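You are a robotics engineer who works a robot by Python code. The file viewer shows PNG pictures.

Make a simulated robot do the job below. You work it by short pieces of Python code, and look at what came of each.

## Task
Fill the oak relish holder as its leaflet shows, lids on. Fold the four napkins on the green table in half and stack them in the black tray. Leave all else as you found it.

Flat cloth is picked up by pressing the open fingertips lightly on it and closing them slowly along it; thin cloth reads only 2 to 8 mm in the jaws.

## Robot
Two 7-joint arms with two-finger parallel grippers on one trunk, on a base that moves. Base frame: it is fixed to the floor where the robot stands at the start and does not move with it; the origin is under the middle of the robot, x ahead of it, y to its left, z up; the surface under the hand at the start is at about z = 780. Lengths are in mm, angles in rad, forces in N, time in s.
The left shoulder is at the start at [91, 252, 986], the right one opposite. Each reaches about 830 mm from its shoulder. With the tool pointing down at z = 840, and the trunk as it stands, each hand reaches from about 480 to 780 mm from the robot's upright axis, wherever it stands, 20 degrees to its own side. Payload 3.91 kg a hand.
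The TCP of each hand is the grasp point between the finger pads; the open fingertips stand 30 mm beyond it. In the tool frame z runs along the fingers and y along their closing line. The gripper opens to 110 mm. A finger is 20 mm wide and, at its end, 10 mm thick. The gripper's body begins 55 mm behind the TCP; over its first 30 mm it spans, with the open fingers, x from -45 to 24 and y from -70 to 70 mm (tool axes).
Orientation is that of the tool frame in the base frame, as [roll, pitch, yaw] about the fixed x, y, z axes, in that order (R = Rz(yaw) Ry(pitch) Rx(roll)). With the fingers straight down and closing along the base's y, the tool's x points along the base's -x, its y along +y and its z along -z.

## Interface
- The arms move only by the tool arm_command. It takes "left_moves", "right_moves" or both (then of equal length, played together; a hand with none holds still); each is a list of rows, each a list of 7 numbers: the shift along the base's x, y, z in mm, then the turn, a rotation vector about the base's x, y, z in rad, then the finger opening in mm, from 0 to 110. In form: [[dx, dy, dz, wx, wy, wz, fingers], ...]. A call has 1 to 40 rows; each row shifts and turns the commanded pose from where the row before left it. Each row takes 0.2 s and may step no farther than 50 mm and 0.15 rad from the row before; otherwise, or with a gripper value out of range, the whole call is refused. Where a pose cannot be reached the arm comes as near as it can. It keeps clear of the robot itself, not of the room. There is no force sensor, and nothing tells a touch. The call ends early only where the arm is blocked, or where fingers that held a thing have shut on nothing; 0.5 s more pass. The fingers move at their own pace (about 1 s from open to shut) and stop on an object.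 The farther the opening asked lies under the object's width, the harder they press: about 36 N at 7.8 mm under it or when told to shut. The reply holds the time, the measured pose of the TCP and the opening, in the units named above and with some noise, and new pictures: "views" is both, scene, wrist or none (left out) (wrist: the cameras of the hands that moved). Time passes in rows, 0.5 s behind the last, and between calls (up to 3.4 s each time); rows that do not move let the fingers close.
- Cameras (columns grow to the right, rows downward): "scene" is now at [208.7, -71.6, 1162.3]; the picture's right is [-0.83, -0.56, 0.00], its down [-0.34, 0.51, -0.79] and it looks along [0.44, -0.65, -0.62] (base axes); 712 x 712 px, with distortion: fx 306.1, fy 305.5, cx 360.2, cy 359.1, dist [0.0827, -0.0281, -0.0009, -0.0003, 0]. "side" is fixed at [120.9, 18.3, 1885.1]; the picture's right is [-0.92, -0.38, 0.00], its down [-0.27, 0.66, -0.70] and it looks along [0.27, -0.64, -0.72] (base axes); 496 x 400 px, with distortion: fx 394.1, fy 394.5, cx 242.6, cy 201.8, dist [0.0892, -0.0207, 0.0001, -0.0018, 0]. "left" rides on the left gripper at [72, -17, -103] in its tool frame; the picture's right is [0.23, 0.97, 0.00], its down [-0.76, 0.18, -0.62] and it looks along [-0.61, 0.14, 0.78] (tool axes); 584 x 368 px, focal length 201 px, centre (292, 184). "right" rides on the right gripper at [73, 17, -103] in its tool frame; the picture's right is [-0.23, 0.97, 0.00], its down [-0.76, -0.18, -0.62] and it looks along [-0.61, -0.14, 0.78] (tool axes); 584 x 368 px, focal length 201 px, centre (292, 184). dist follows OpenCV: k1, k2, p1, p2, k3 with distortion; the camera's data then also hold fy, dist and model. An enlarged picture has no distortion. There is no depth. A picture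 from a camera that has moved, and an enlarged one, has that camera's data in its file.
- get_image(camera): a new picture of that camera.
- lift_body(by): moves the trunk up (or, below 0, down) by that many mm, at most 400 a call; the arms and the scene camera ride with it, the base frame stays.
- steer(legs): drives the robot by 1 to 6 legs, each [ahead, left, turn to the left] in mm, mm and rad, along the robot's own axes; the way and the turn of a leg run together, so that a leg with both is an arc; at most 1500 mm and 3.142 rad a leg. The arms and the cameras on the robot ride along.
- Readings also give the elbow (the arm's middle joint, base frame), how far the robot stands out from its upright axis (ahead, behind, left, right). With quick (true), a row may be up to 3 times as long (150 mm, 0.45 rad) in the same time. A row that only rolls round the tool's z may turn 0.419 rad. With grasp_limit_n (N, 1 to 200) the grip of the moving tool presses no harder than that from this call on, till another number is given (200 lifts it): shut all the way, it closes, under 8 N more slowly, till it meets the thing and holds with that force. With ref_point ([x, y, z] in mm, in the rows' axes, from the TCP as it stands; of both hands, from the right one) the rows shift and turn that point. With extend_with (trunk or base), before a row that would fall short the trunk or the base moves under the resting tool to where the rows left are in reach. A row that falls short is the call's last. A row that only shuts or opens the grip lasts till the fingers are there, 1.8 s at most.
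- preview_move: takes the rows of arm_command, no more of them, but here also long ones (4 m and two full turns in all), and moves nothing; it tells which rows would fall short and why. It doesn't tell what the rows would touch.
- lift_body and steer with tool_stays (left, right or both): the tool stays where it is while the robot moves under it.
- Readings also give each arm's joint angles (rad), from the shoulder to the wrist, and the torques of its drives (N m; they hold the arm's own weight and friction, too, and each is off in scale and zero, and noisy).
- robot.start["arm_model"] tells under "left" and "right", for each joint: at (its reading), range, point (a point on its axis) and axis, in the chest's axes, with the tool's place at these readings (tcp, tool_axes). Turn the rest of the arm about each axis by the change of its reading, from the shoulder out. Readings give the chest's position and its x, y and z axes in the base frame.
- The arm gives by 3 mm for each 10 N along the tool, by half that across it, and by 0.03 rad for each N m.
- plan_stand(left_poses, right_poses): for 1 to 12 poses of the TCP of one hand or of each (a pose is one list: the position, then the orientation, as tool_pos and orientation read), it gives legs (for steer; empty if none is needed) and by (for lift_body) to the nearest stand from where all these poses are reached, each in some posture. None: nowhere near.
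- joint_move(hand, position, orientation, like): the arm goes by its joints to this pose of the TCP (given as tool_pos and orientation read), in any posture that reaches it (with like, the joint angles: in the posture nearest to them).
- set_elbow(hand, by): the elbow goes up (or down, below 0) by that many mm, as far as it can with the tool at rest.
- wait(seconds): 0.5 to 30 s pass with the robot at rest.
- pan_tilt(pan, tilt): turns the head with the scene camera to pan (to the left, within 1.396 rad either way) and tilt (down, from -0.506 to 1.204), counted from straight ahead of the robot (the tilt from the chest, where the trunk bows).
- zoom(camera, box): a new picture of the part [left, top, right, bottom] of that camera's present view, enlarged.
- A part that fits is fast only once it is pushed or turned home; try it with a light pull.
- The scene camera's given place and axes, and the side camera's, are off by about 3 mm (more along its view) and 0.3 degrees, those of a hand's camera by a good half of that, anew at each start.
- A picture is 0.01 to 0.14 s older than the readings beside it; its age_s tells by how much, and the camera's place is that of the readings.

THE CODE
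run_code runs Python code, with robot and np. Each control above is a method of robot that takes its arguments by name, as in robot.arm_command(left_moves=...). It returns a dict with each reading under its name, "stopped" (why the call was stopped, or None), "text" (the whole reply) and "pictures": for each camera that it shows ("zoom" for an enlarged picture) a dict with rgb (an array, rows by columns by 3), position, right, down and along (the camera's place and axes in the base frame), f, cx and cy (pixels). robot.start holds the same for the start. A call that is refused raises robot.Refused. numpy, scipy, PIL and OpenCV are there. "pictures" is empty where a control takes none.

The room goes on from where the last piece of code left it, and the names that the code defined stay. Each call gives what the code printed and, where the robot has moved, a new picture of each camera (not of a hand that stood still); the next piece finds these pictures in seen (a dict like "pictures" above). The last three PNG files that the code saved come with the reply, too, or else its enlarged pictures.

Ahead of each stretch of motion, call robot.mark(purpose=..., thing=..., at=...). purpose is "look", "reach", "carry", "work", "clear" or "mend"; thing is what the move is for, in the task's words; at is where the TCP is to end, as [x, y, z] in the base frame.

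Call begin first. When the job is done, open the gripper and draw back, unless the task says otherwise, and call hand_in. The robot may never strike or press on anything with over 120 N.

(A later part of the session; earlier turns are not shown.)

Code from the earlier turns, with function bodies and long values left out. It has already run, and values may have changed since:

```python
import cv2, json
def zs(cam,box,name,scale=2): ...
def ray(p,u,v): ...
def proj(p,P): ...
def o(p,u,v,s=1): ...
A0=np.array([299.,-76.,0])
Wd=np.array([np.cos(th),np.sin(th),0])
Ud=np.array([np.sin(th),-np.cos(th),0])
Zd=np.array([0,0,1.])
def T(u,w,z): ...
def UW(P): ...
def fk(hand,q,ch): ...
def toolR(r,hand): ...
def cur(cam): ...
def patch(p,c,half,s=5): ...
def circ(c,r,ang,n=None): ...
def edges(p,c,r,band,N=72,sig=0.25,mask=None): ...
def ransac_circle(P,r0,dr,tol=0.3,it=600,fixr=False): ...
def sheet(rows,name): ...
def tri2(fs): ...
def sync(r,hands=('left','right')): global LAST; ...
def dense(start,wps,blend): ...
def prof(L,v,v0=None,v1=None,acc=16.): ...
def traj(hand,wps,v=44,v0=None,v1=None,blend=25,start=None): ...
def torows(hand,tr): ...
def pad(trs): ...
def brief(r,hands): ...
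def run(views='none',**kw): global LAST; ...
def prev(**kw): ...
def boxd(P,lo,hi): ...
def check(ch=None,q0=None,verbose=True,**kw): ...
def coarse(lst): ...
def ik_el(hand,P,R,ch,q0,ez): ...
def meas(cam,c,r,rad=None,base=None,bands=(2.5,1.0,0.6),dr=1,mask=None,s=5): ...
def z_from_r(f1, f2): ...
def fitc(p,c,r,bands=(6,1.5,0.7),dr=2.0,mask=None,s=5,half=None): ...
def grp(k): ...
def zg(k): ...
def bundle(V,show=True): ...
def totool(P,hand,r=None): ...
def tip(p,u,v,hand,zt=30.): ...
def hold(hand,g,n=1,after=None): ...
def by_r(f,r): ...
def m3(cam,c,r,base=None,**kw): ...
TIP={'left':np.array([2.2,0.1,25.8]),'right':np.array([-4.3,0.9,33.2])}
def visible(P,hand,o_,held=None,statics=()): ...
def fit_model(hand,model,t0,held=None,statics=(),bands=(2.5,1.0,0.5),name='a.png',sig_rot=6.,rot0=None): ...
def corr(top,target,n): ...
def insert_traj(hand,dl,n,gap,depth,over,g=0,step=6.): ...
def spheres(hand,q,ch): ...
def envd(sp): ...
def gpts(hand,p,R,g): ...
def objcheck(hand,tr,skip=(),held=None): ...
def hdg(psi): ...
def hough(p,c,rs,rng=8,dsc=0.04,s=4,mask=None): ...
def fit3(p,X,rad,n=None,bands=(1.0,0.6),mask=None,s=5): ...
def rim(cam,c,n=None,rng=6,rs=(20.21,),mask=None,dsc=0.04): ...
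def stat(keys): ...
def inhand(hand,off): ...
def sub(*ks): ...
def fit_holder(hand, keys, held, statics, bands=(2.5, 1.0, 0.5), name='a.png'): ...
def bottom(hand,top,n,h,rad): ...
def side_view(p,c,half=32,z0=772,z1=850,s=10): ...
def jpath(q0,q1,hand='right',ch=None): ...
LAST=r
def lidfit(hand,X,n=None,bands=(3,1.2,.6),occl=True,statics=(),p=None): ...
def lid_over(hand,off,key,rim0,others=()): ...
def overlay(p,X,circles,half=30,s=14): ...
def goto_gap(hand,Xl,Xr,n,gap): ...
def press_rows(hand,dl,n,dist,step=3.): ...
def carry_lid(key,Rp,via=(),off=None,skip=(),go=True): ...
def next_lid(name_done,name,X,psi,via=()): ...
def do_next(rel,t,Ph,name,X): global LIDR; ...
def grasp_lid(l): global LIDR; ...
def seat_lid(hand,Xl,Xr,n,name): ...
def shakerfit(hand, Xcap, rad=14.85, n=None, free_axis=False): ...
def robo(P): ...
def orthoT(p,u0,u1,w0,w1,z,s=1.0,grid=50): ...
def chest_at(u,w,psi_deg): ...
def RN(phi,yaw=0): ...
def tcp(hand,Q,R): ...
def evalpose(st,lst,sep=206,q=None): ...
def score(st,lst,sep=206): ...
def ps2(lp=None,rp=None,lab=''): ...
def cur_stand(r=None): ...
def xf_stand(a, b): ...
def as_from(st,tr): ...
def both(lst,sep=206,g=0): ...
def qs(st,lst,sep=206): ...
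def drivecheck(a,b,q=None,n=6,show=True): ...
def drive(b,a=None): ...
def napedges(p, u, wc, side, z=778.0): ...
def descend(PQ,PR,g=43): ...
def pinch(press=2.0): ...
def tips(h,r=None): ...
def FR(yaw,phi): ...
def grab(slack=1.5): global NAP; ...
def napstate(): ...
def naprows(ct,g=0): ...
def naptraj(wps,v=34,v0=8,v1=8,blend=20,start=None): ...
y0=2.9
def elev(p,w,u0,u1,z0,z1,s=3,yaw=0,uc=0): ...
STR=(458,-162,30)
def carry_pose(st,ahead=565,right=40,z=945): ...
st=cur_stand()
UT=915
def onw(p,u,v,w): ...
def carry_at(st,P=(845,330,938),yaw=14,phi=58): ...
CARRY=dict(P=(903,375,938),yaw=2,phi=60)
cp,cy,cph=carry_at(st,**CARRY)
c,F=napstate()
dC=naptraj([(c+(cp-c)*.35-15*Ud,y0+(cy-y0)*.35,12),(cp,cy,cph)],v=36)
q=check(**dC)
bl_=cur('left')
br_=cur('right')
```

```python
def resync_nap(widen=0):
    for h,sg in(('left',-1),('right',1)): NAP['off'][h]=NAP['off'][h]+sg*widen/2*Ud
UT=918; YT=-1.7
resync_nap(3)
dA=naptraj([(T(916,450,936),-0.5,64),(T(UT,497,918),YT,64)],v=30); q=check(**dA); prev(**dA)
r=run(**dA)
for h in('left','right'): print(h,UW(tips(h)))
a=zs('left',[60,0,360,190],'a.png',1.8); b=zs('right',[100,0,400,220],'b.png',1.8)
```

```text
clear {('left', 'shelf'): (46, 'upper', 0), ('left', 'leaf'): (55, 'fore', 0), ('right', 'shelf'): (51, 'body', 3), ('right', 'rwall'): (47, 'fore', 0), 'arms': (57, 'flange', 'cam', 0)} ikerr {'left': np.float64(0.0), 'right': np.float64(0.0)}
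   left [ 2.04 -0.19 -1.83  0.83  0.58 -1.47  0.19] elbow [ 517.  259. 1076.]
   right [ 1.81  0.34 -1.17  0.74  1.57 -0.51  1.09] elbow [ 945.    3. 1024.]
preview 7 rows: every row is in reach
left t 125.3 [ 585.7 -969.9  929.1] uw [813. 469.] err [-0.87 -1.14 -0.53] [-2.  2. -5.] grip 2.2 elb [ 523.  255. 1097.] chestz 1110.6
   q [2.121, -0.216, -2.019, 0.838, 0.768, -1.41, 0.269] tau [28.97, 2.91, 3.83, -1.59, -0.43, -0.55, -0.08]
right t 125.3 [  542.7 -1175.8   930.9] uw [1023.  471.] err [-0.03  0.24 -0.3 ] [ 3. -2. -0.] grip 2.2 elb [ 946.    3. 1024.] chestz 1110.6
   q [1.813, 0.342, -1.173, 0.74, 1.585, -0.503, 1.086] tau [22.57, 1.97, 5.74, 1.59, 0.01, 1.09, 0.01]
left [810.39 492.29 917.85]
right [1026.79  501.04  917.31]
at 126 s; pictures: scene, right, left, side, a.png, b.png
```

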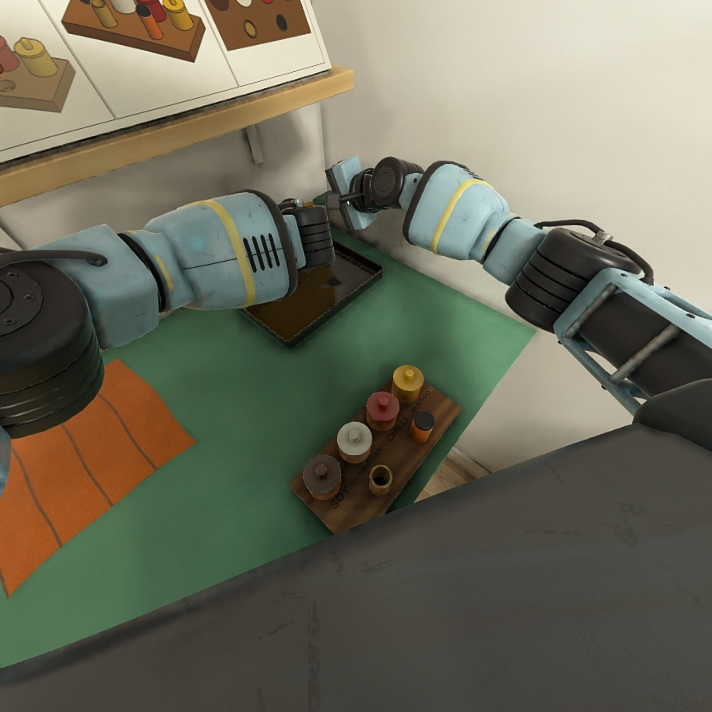

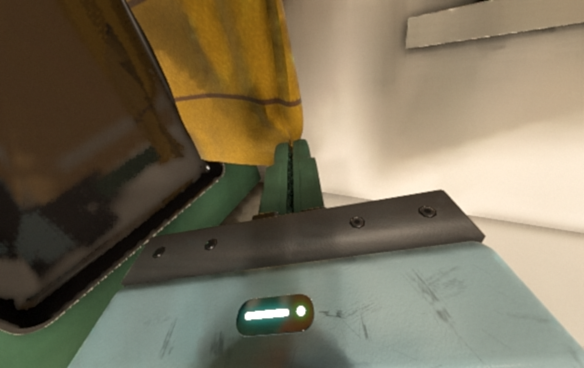

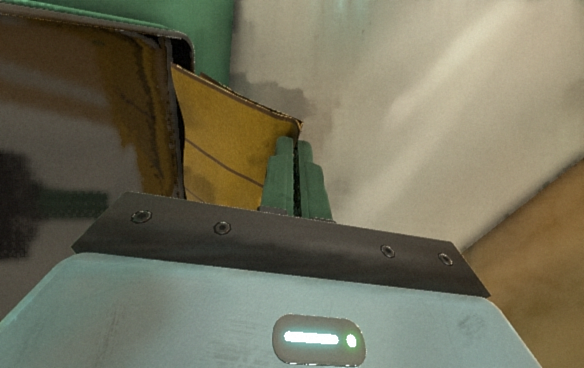

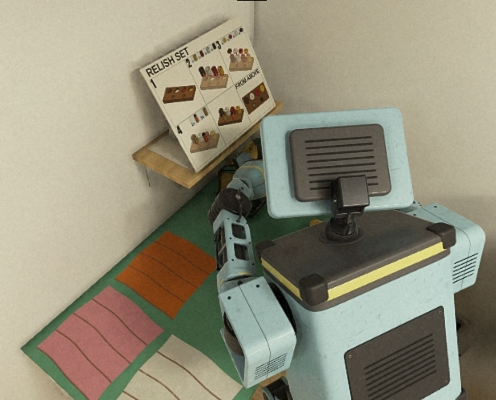

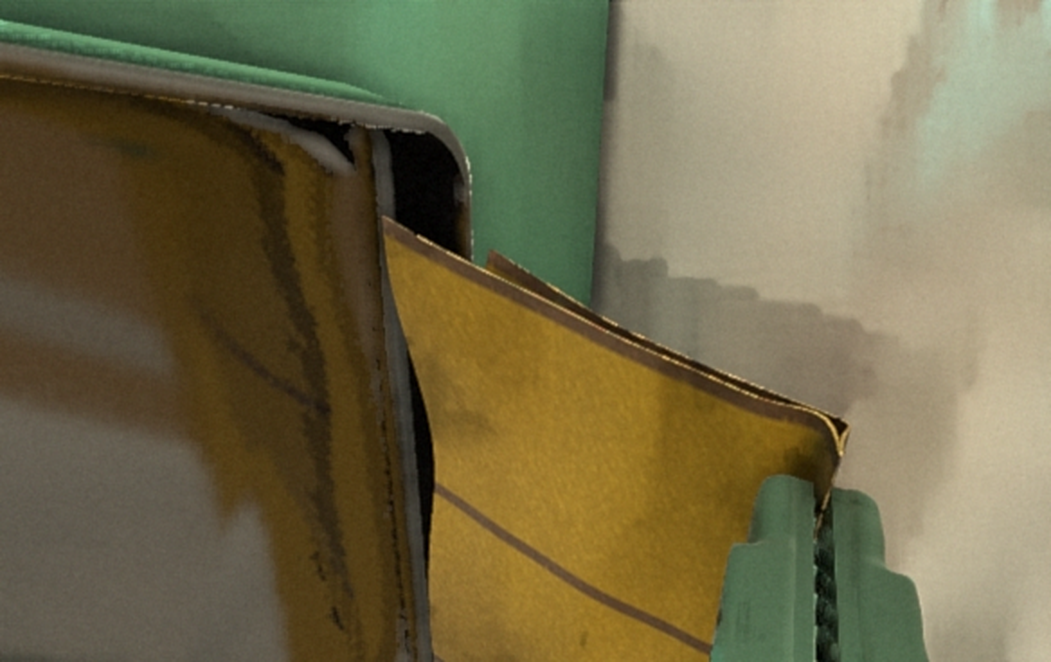

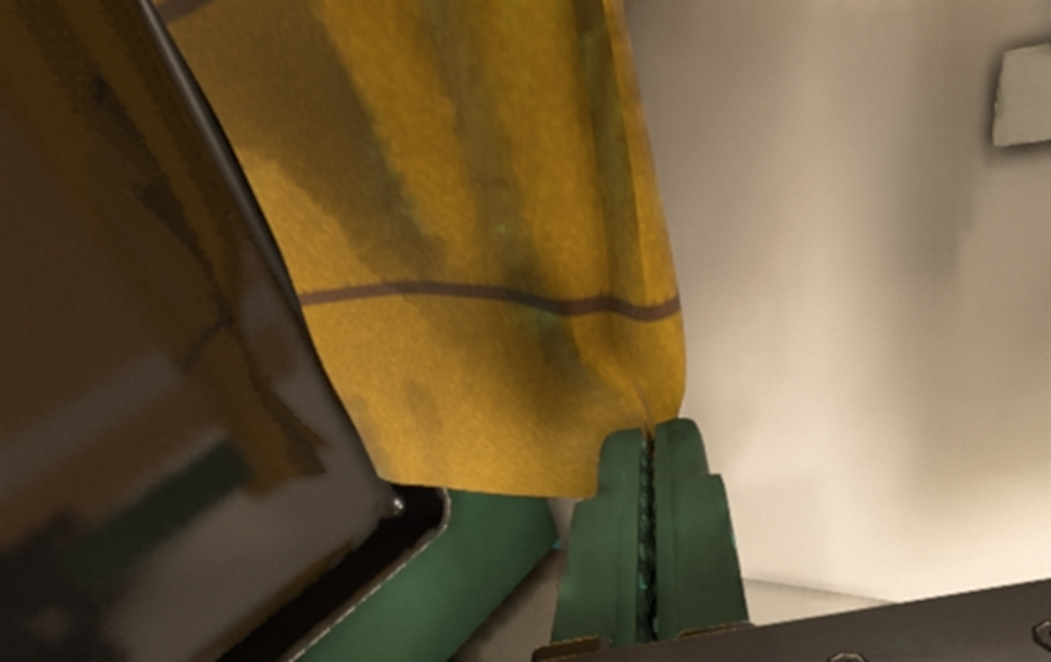

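```python
bl_=cur('left'); br_=cur('right')
def pix_tool(hand,p,u,v,zt):
    o_,d=ray(p,u,v); o_=totool(o_,hand); d=d@toolR(LAST,hand); return o_+d*(zt-o_[2])/d[2]-TIP[hand]
print('left before',pix_tool('left',bl_,78,66,28),pix_tool('left',bl_,453,159,28),'after',pix_tool('left',bl_,108,71,28),pix_tool('left',bl_,439,156,28))
print('right before',pix_tool('right',br_,156,188,35),pix_tool('right',br_,462,145,35),'after',pix_tool('right',br_,174,187,35),pix_tool('right',br_,442,149,35))
for w in (498,503,508): print(w,onw(*o(a,383,216,1.8),w),onw(*o(a,490,250,1.8),w),onw(*o(b,380,481,1.8),w+7))
```

```text
left before [  25.09 -130.38    2.2 ] [ 20.51 120.68   2.2 ] after [  26.19 -114.61    2.2 ] [ 20.38 108.6    2.2 ]
right before [  -6.79 -127.34    1.8 ] [-22.38 124.64   1.8 ] after [  -9.4  -111.12    1.8 ] [-22.6  110.71   1.8 ]
498 [785.37 498.   794.87] [783.45 498.   826.95] [1045.2   505.    795.05]
503 [787.02 503.   788.54] [785.02 503.   821.85] [1048.94  510.    787.1 ]
508 [788.67 508.   782.2 ] [786.59 508.   816.75] [1052.69  515.    779.16]
at 126 s; pictures: none, as the robot has not moved
```

```python
resync_nap(-3)
d=naptraj([(T(UT,495,908),YT,63),(T(UT,464,891),YT,58),(T(UT,440,866),YT,50)],v=18,v0=8,v1=12,blend=8); check(**d,verbose=False)
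robot.mark(purpose='carry',thing='yellow napkin',at=tcp('left',T(810,374,792),RN(20)).tolist())
r=run(**d)
a=zs('left',[110,0,380,190],'a.png',1.8); b=zs('right',[130,0,400,220],'b.png',1.8)
```

```text
clear {('left', 'shelf'): (57, 'fore', 0), ('right', 'rwall'): (59, 'fore', 3), 'arms': (54, 'flange', 'cam', 0)} ikerr {'left': np.float64(0.0), 'right': np.float64(0.0)}
left t 127.4 [ 533.5 -959.9  882.9] uw [814. 416.] err [-0.56 -1.06 -0.22] [ 3.  2. -2.] grip 1.9 elb [ 522.  256. 1088.] chestz 1110.7
   q [2.082, -0.206, -1.937, 0.92, 0.916, -1.443, 0.269] tau [28.78, 2.53, 4.98, -0.52, -0.33, -0.18, -0.09]
right t 127.4 [  491.3 -1164.    885.1] uw [1023.  418.] err [ 0.01 -0.74 -0.83] [-2. -4. -1.] grip 1.9 elb [ 977.  -32. 1030.] chestz 1110.7
   q [1.836, 0.489, -1.358, 0.965, 1.454, -0.649, 1.382] tau [21.98, 0.51, 6.85, 1.16, -0.09, 0.92, 0.01]
at 128 s; pictures: scene, right, left, side, a.png, b.png
```

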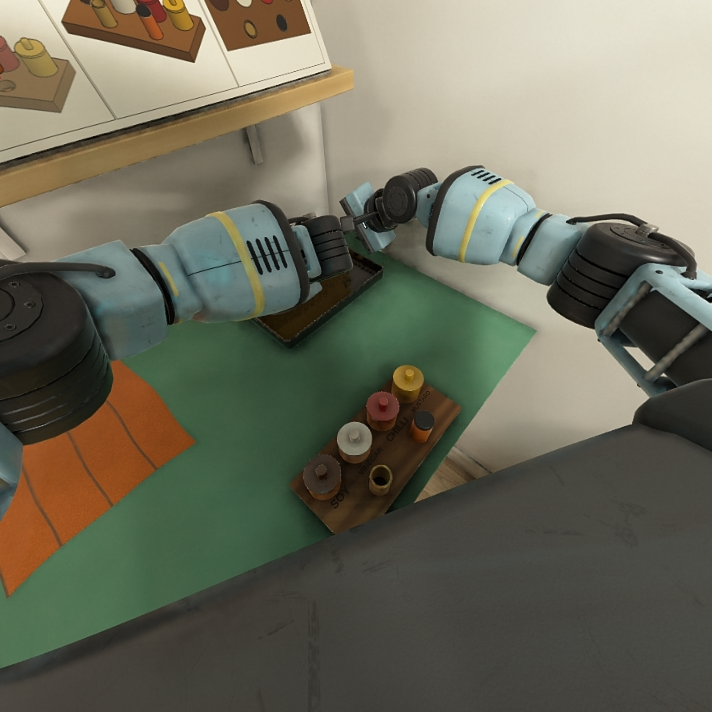

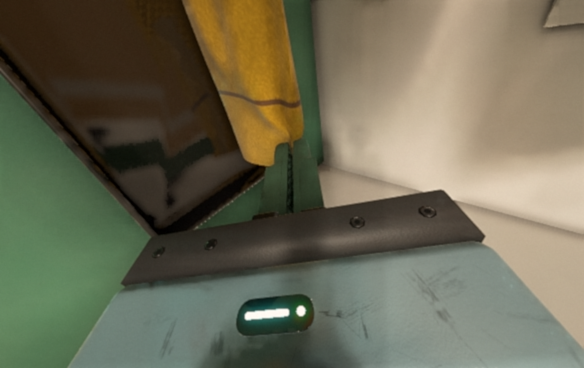

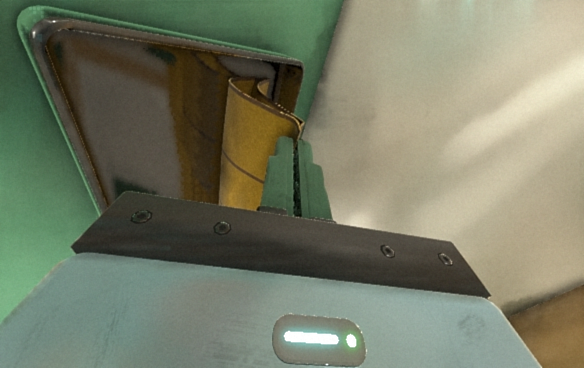

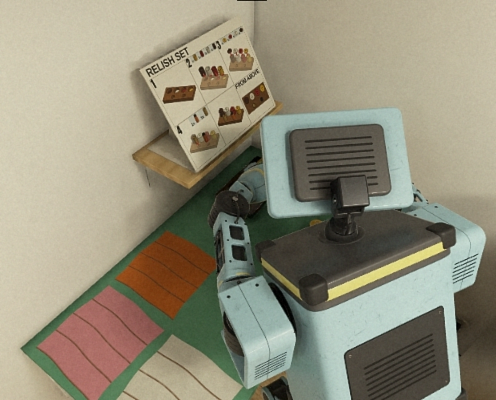

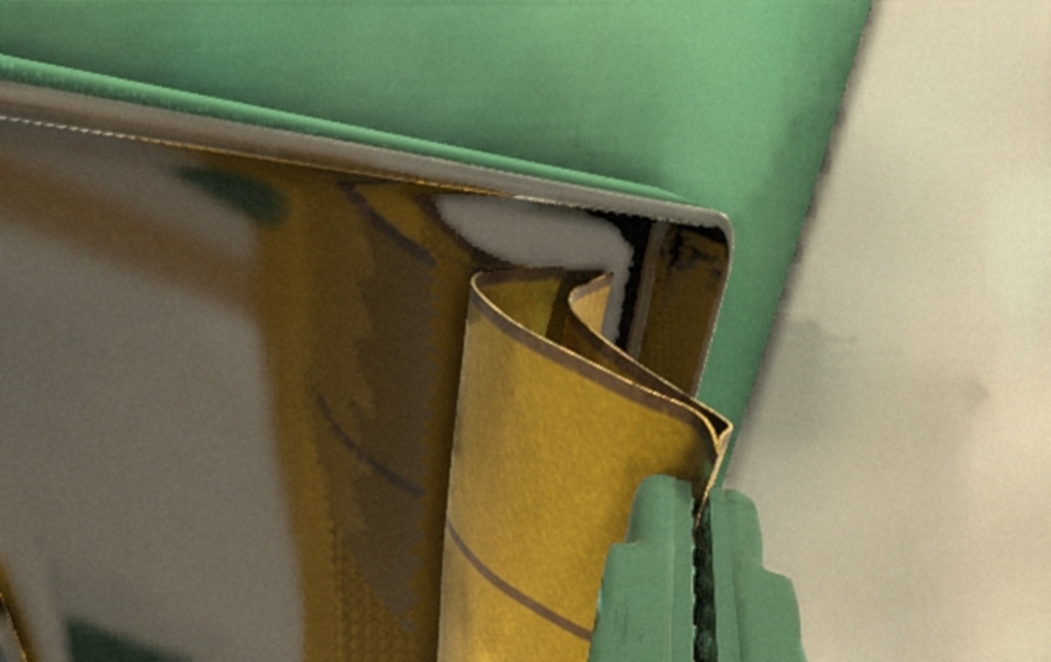

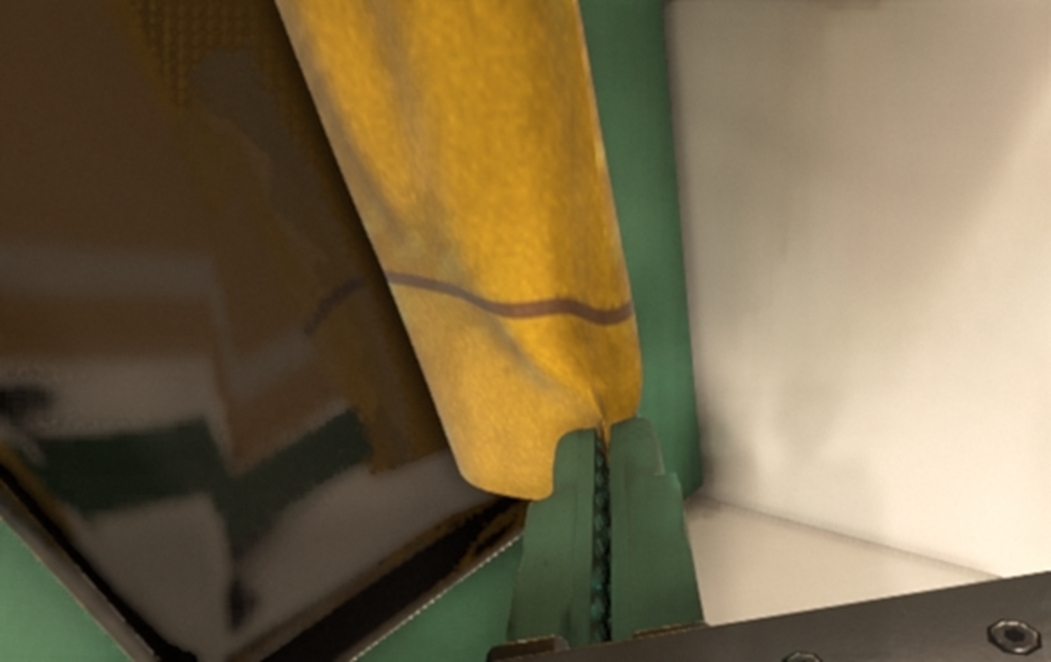

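```python
d=naptraj([(T(UT,405,830),YT,36),(T(UT,378,796),YT,22)],v=20,v0=12,v1=6,blend=8); check(**d,verbose=False); prev(**d)
r=run(**d)
for h in('left','right'): print(h,UW(tips(h)))
a=zs('left',[150,0,450,190],'a.png',1.8); b=zs('right',[150,0,450,220],'b.png',1.8)
```

```text
clear {('left', 'shelf'): (59, 'fore', 0), ('left', 'table'): (57, 'body', 9), ('right', 'rwall'): (58, 'fore', 0), ('right', 'table'): (62, 'body', 8), 'arms': (54, 'flange', 'cam', 0)} ikerr {'left': np.float64(0.0), 'right': np.float64(0.0)}
preview 10 rows: every row is in reach
left t 130.0 [ 483.4 -948.6  820. ] uw [814. 365.] err [-0.33 -0.96 -0.77] [ 5. -3.  1.] grip 1.9 elb [ 516.  258. 1056.] chestz 1110.9
   q [1.965, -0.185, -1.751, 0.833, 1.196, -1.396, 0.082] tau [28.48, 1.08, 5.12, 0.66, -0.05, -0.1, 0.0]
right t 130.0 [  442.3 -1152.9   825.4] uw [1022.  368.] err [-0.51 -0.49 -0.11] [ 2. -0.  2.] grip 1.9 elb [ 955.   -2. 1039.] chestz 1110.9
   q [1.883, 0.38, -1.452, 0.777, 1.48, -1.084, 1.353] tau [22.23, -0.06, 5.29, 0.72, -0.07, 0.33, 0.01]
left [811.28 374.36 796.15]
right [1026.08  381.16  794.99]
at 130 s; pictures: scene, right, left, side, a.png, b.png
```

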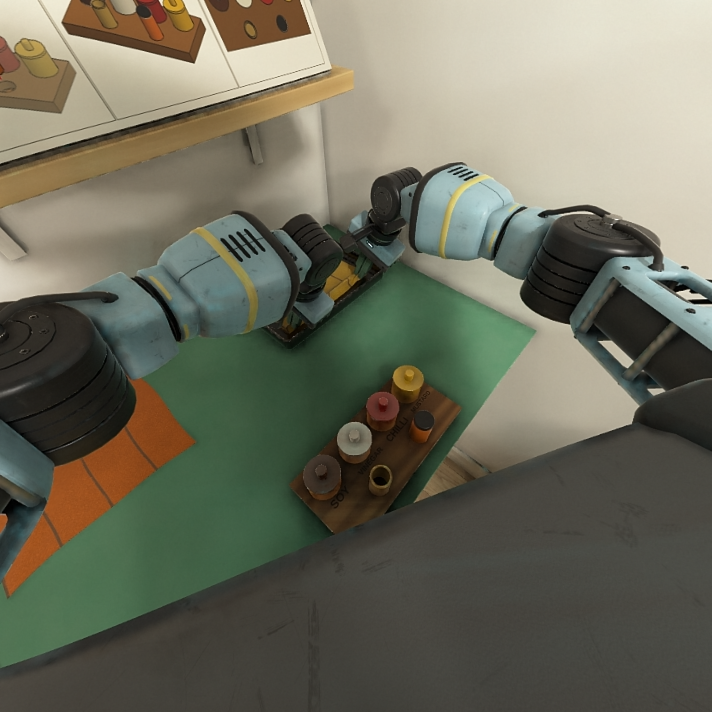

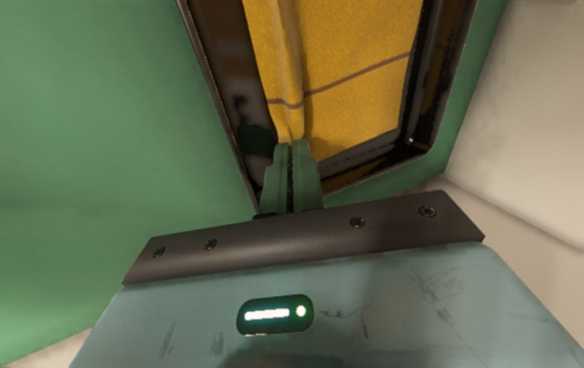

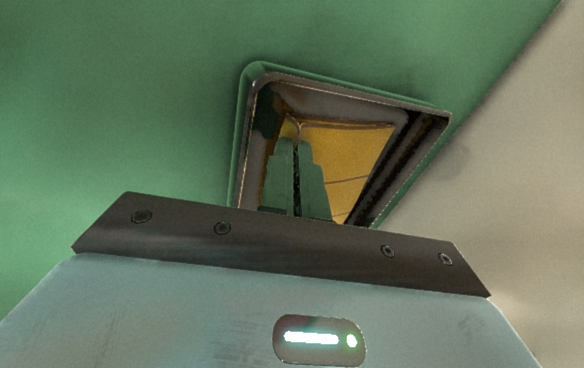

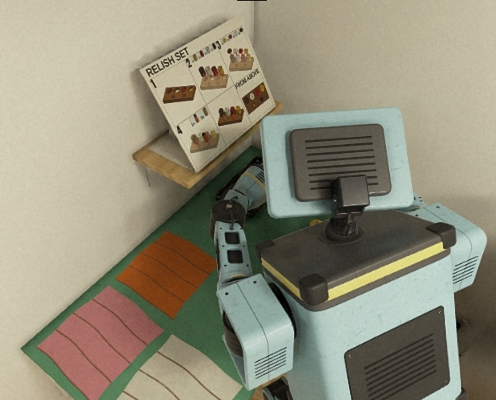

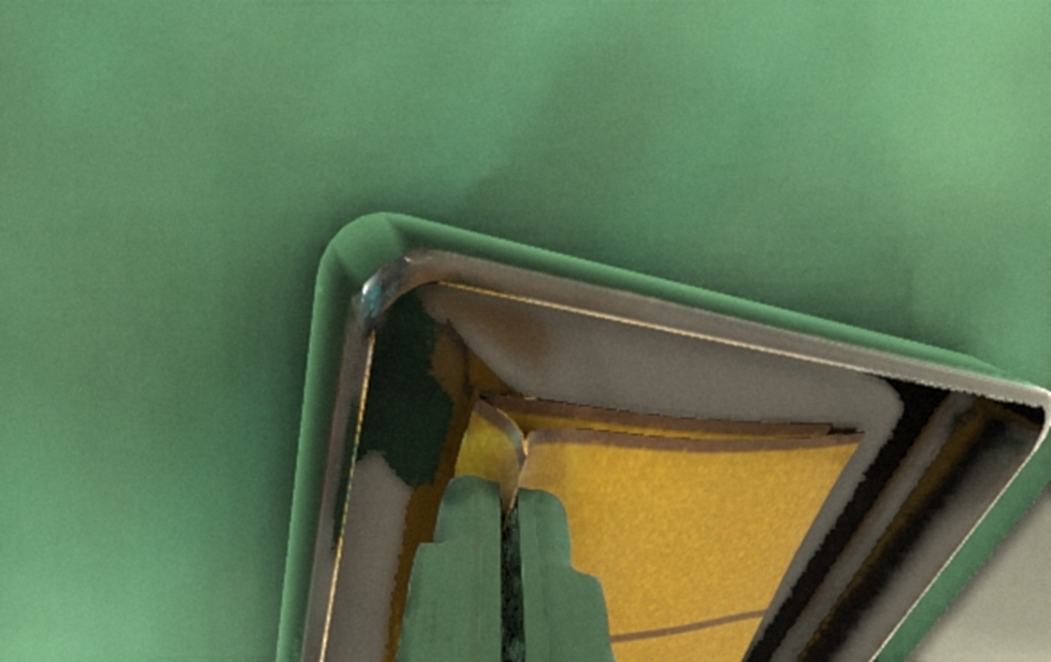

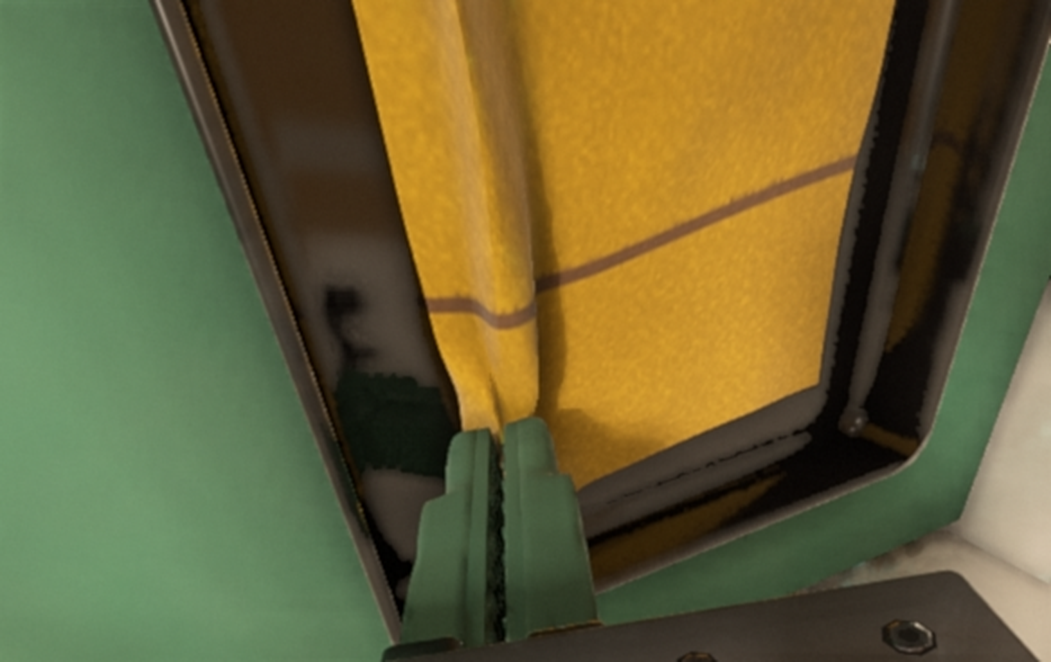

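```python
def release_rows():
    c,F=napstate(); rel=naprows([(c,F,0)],g=16)
    ct=[(c-4*Wd+[0,0,7],F,0),(c-11*Wd+[0,0,18],F,0),(c-17*Wd+[0,0,36],F,0)]
    up=naprows(ct,g=20); return rel,up
def to_hover(up,st,Q,R,g=43):
    hv={h:as_from(st,[(tcp(h,Q[h],R[h]),R[h],g)])[0] for h in Q}
    Ls={h:dense(up[h][-1],[hv[h]],20) for h in Q}; L=max(v[1] for v in Ls.values()); ss=prof(L,42,22,8)/L
    return {h:up[h]+[Ls[h][0](min(s,1)*Ls[h][1]) for s in ss] for h in Q}
rel,up=release_rows()
for SO in [(425,-140,10),(415,-130,14)]:
    Q={'left':T(320,440,872),'right':T(530,440,872)}; R={'left':RN(42),'right':RN(42)}
    d=to_hover(up,SO,Q,R); print(SO,len(d['left']),[UW(d[h][-1][0]) for h in d]); q=check(**d); objcheck('left',d['left']); objcheck('right',d['right']); prev(**d); drivecheck(cur_stand(),SO,q)
    dd=both([(425,444,835,25),(425,446,805,6),(425,447,780,0),(425,447,810,10),(425,447,860,35),(425,447,930,58)],sep=214)
    check(ch=chest_at(*SO),q0=q,**dd)
```

```text
(425, -140, 10) 12 [array([557.14, 399.84, 891.11]), array([746.28, 324.56, 896.07])]
clear {('left', 'shelf'): (7, 'fore', 5), ('left', 'leaf'): (34, 'fore', 5), ('left', 'table'): (64, 'body', 0), ('right', 'rwall'): (60, 'fore', 2), ('right', 'table'): (69, 'body', 0), 'arms': (48, 'flange', 'cam', 7)} ikerr {'left': np.float64(0.0), 'right': np.float64(0.0)}
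   left [ 2.19  0.76 -1.92  2.17  0.72 -1.38  0.19] elbow [ 227.  357. 1118.]
   right [ 1.66  0.29 -1.29  1.84  0.52 -1.56  2.76] elbow [925.   1. 974.]
left objects {'tray': (0, 0)}
right objects {'tray': (0, 0)}
preview 12 rows: every row is in reach
drive [10.44 41.17  0.35] [[455.0, -159.0, 27.0], [449.0, -155.0, 23.0], [444.0, -150.0, 20.0], [438.0, -147.0, 17.0], [431.0, -143.0, 13.0], [425.0, -140.0, 10.0]] {}
clear {('left', 'table'): (65, 'body', 2), ('right', 'shelf'): (35, 'wrist', 0), ('right', 'leaf'): (62, 'wrist', 0), 'arms': (54, 'flange', 'cam', 5)} ikerr {'left': np.float64(0.0), 'right': np.float64(0.0)}
   left [ 2.13  0.8  -1.81  2.28  0.45 -1.55  0.2 ] elbow [  17.  260. 1102.]
   right [ 1.62  0.31 -1.24  1.96  0.24 -1.56  2.75] elbow [809. 164. 961.]
(415, -130, 14) 13 [array([524.41, 392.86, 891.11]), array([718.34, 330.96, 896.07])]
clear {('left', 'shelf'): (9, 'fore', 5), ('left', 'leaf'): (35, 'fore', 5), ('left', 'table'): (64, 'body', 0), ('right', 'rwall'): (60, 'fore', 2), ('right', 'table'): (69, 'body', 0), 'arms': (49, 'flange', 'cam', 8)} ikerr {'left': np.float64(0.0), 'right': np.float64(0.0)}
   left [ 2.2   0.83 -1.94  2.26  0.71 -1.44  0.25] elbow [ 204.  353. 1118.]
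   right [ 1.7   0.25 -1.33  1.82  0.54 -1.52  2.76] elbow [915.  13. 982.]
left objects {'tray': (0, 0)}
right objects {'tray': (0, 0)}
preview 13 rows: every row is in reach
drive [14.51 54.5   0.28] [[453.0, -157.0, 27.0], [446.0, -151.0, 25.0], [439.0, -145.0, 22.0], [431.0, -140.0, 19.0], [423.0, -135.0, 17.0], [415.0, -130.0, 14.0]] {}
clear {('left', 'table'): (65, 'body', 2), ('right', 'shelf'): (34, 'fore', 1), ('right', 'leaf'): (60, 'fore', 1), 'arms': (54, 'flange', 'cam', 5)} ikerr {'left': np.float64(0.0), 'right': np.float64(0.0)}
   left [ 2.15  0.86 -1.85  2.36  0.45 -1.62  0.26] elbow [  19.  288. 1106.]
   right [ 1.65  0.27 -1.28  1.94  0.26 -1.52  2.75] elbow [808. 155. 967.]
at 130 s; pictures: scene, side
```

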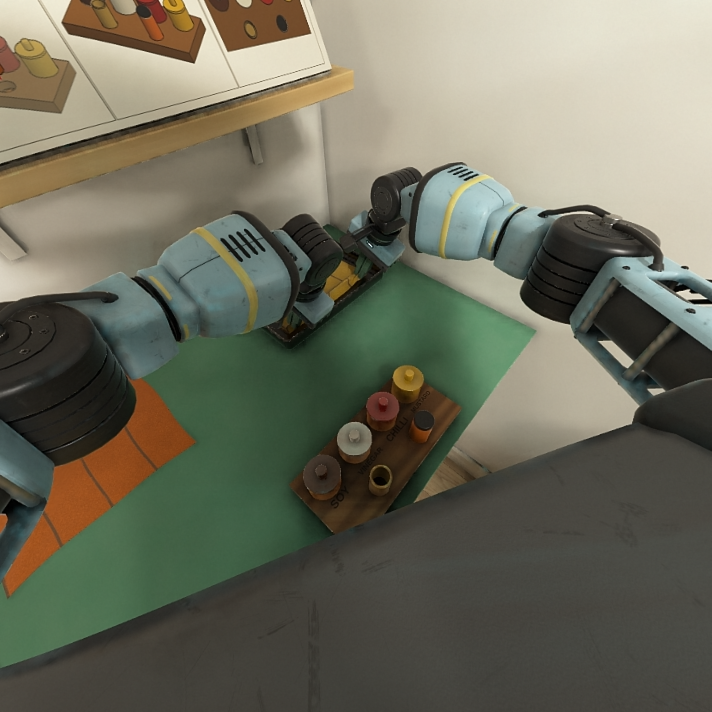

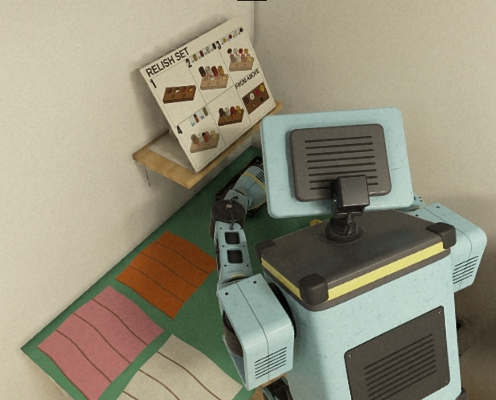

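```python
SO=(420,-132,13)
def retreat(up,P=(905,365,872),yaw=1,phi=45):
    c,F=napstate(); c3=c-17*Wd+[0,0,36]
    at,L=dense([c3,F,0],[(T(*P),FR(yaw,phi),0)],10); ct=[at(min(s,L)) for s in prof(L,36,24,10)]
    d=naprows(ct,g=43); return {h:up[h]+d[h] for h in up}
d=retreat(up); q=check(**d); prev(**d); drivecheck(cur_stand(),SO,q)
robot.mark(purpose='clear',thing='yellow napkin',at=d['left'][-1][0].tolist())
run(**rel); r=run(**d)
a=zs('left',[100,0,400,190],'a.png',1.8); b=zs('right',[150,0,450,220],'b.png',1.8); zs('scene',[220,220,400,360],'c.png',1.2);
```

```text
clear {('left', 'shelf'): (41, 'upper', 5), ('left', 'leaf'): (55, 'upper', 6), ('left', 'table'): (64, 'body', 0), ('right', 'rwall'): (52, 'fore', 7), ('right', 'table'): (69, 'body', 0), 'arms': (54, 'flange', 'cam', 0)} ikerr {'left': np.float64(0.0), 'right': np.float64(0.0)}
   left [ 2.12 -0.13 -1.87  1.24  0.96 -1.57  0.39] elbow [ 504.  274. 1104.]
   right [ 1.84  0.74 -1.39  1.42  1.23 -0.78  1.76] elbow [1019. -103. 1040.]
preview 8 rows: every row is in reach
drive [14.97 48.99  0.3 ] [[454.0, -158.0, 27.0], [448.0, -152.0, 24.0], [441.0, -146.0, 22.0], [434.0, -141.0, 19.0], [427.0, -136.0, 16.0], [420.0, -132.0, 13.0]] {('left', 'shelf'): (24, 'fore'), ('left', 'leaf'): (48, 'fore'), ('right', 'shelf'): (40, 'wrist'), ('right', 'leaf'): (66, 'wrist'), ('right', 'rwall'): (62, 'upper')}
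left t 130.6 [ 483.3 -948.5  820. ] uw [814. 365.] err [-0.43 -0.86 -0.77] [ 5. -3.  1.] grip 16.1 elb [ 516.  258. 1056.] chestz 1110.9
   q [1.965, -0.185, -1.751, 0.833, 1.196, -1.396, 0.082] tau [28.35, 1.12, 5.01, 0.42, -0.1, -0.03, -0.05]
right t 130.6 [  442.2 -1152.9   825.4] uw [1022.  368.] err [-0.61 -0.49 -0.11] [ 2. -0.  2.] grip 16.1 elb [ 955.   -2. 1039.] chestz 1110.9
   q [1.883, 0.38, -1.452, 0.777, 1.478, -1.086, 1.353] tau [22.23, 0.27, 5.79, 1.05, 0.04, 0.43, 0.01]
left t 132.7 [ 470.3 -931.8  890.5] uw [800. 348.] err [ 0.21 -1.09 -0.34] [ 3. -1.  1.] grip 43.1 elb [ 507.  272. 1107.] chestz 1110.3
   q [2.138, -0.14, -1.885, 1.23, 0.983, -1.56, 0.389] tau [26.64, 2.21, 6.31, 0.06, -0.42, -0.2, -0.01]
right t 132.7 [  417.5 -1133.8   894.3] uw [1009.  339.] err [-0.49 -0.85  0.23] [-1. -0.  2.] grip 43.1 elb [1020. -103. 1045.] chestz 1110.3
   q [1.862, 0.742, -1.428, 1.417, 1.248, -0.761, 1.765] tau [18.43, 0.41, 8.13, 0.96, -0.01, 0.75, -0.06]
at 133 s; pictures: scene, right, left, side, a.png, b.png, c.png
```

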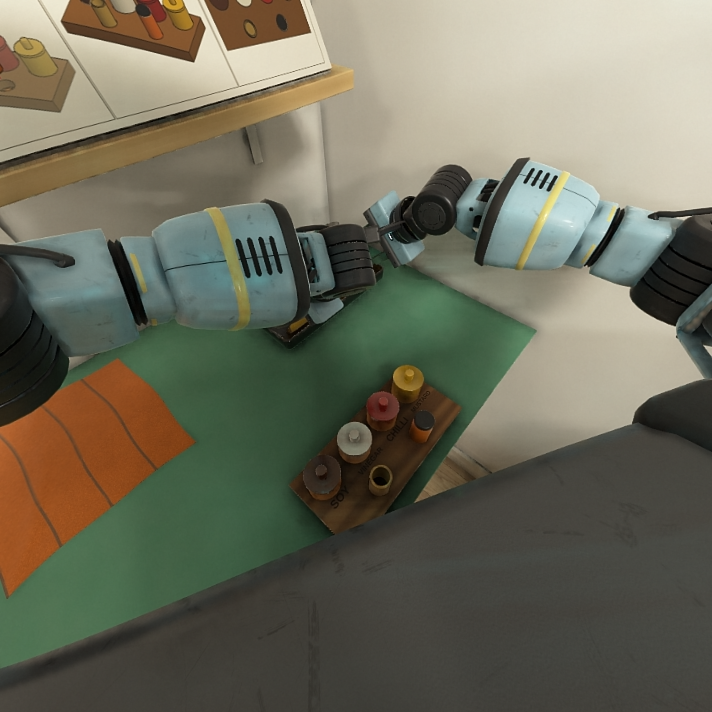

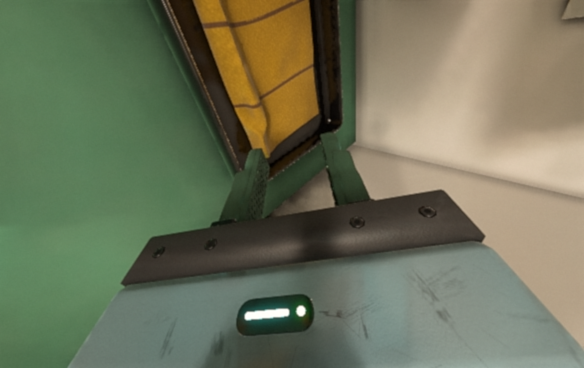

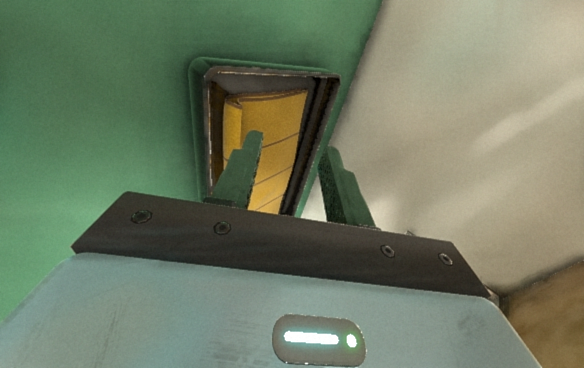

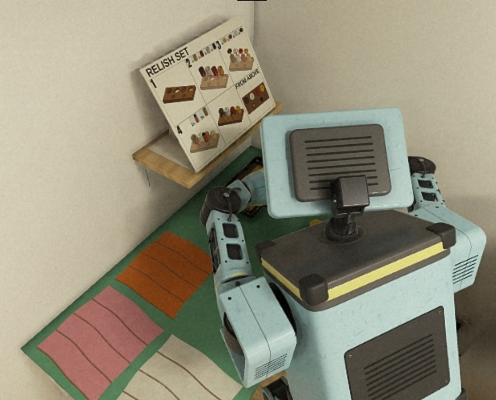

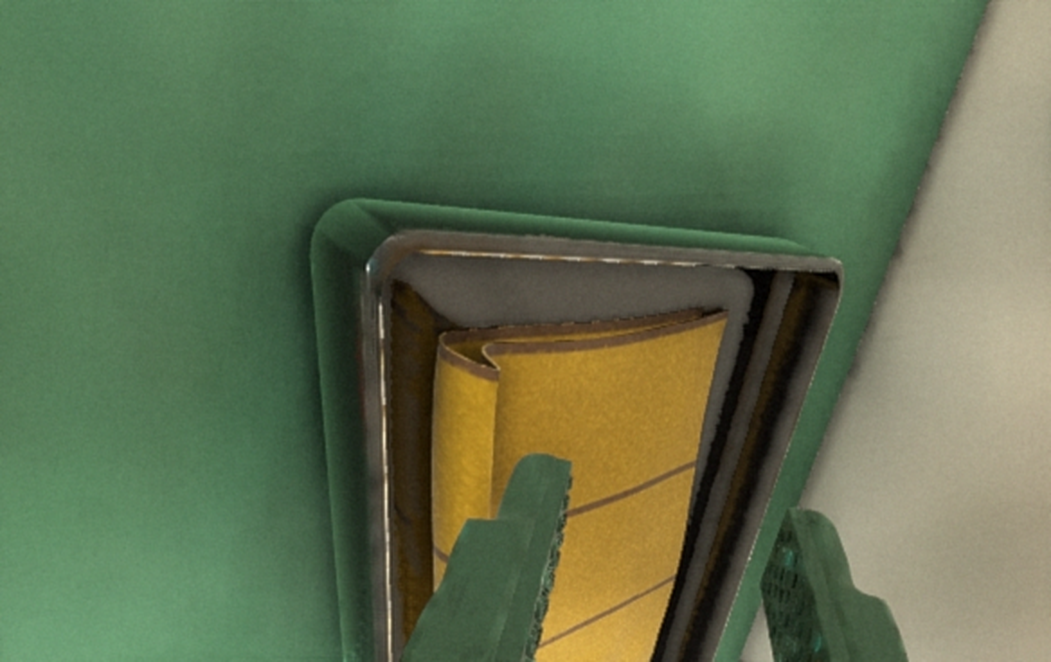

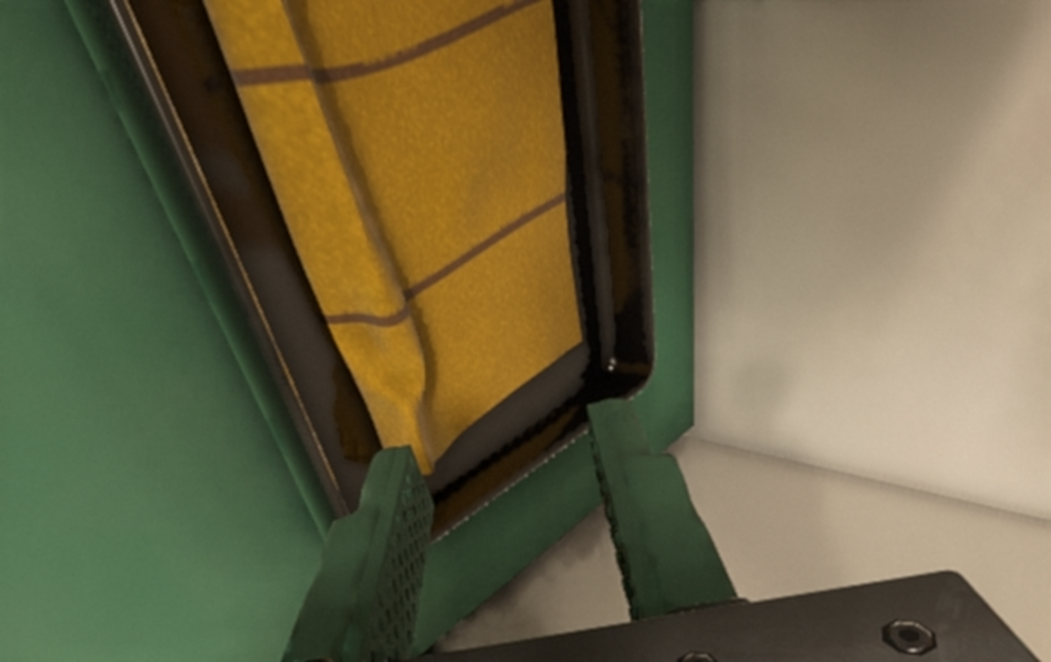

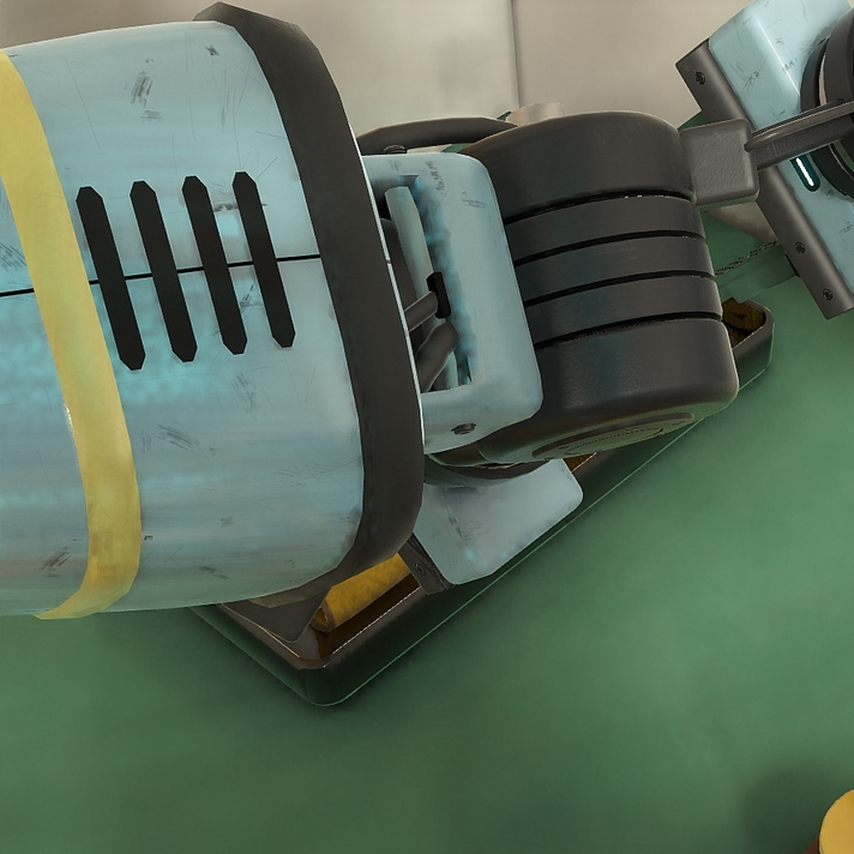

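```python
def onu(p,u,v,uu):
    o_,d=ray(p,u,v); return UW(o_+d*(uu-UW(o_)[0])/(d@Ud))
a=zs('left',[205,70,325,146],'a.png',2)
bl_=cur('left'); br_=cur('right')
def sideprof(p,uu,w0=330,w1=530,z0=765,z1=830,s=5):
    jj,ii=np.meshgrid(np.arange(int((w1-w0)*s)),np.arange(int((z1-z0)*s)))
    P=A0+uu*Ud+(w0+jj/s)[...,None]*Wd+(z1-ii/s)[...,None]*Zd
    uv=proj(p,P.reshape(-1,3)).reshape(*ii.shape,2).astype(np.float32); im=cv2.remap(p['rgb'],uv[...,0],uv[...,1],cv2.INTER_CUBIC)
    for z in range(770,z1,10): cv2.line(im,(0,(z1-z)*s),(12,(z1-z)*s),(0,255,255),1); cv2.putText(im,str(z),(14,(z1-z)*s+4),0,.4,(0,255,255),1)
    for w in range(w0+20,w1,20): cv2.line(im,((w-w0)*s,0),((w-w0)*s,12),(0,255,255),1); cv2.putText(im,str(w),((w-w0)*s-12,24),0,.4,(0,255,255),1)
    return im
sheet([[sideprof(a,789)]],'b.png')
sheet([[orthoT(a,750,900,330,530,784,3.5,grid=25),orthoT(b,930,1090,330,530,784,3.5,grid=25)]],'c.png')
```

```text
at 133 s; pictures: a.png, b.png, c.png
```

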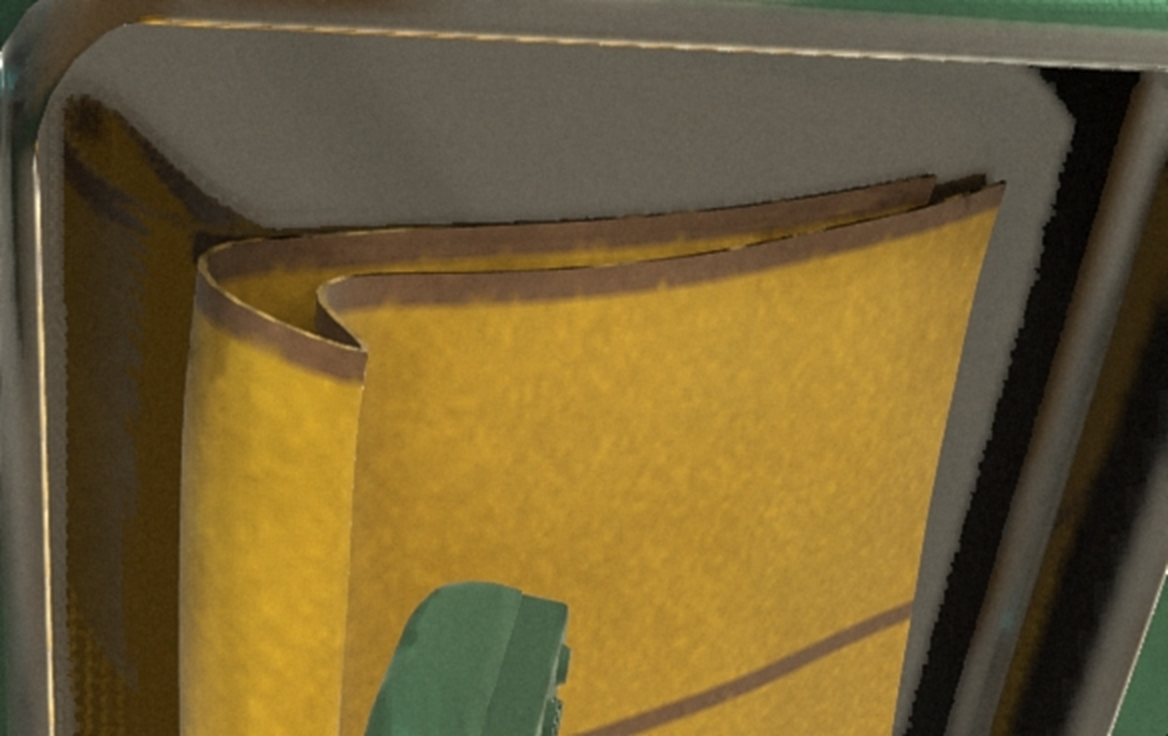

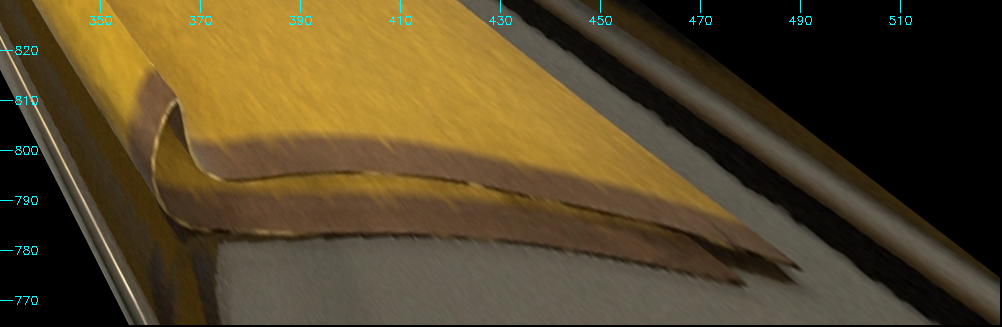

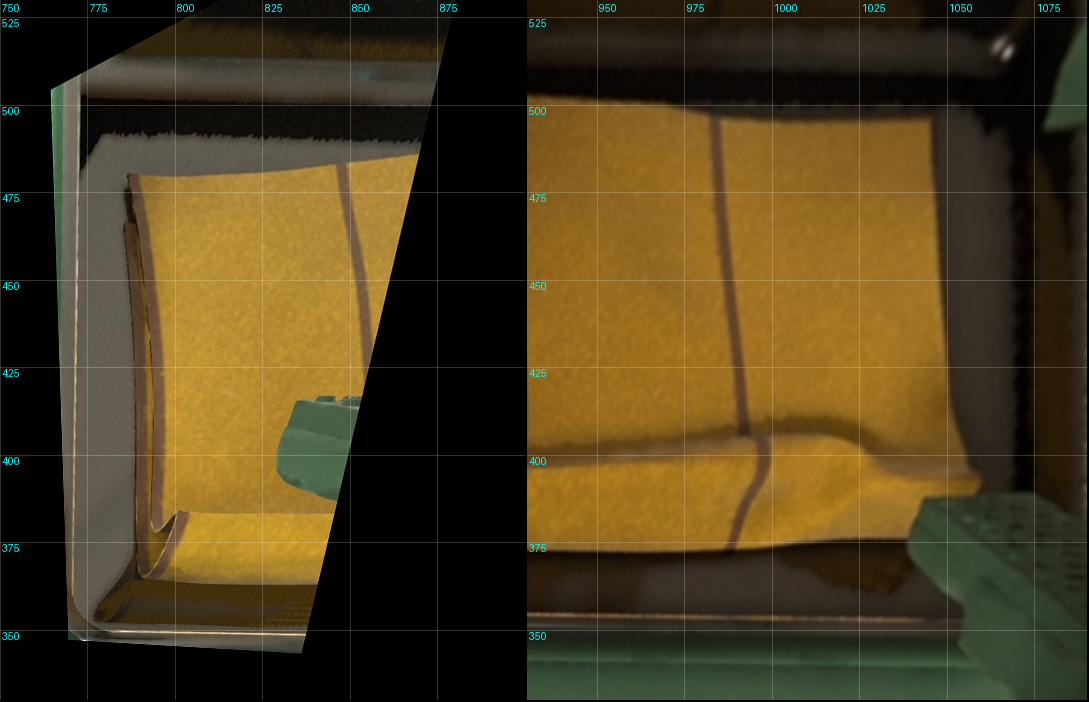

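```python
from PIL import Image
p=cur('scene'); Image.fromarray(p['rgb']).save('/tmp/sc.png')
p=cur('side'); Image.fromarray(p['rgb']).resize((992,800)).save('/tmp/sd.png')
```

```text
at 133 s; pictures: sc.png, sd.png
```

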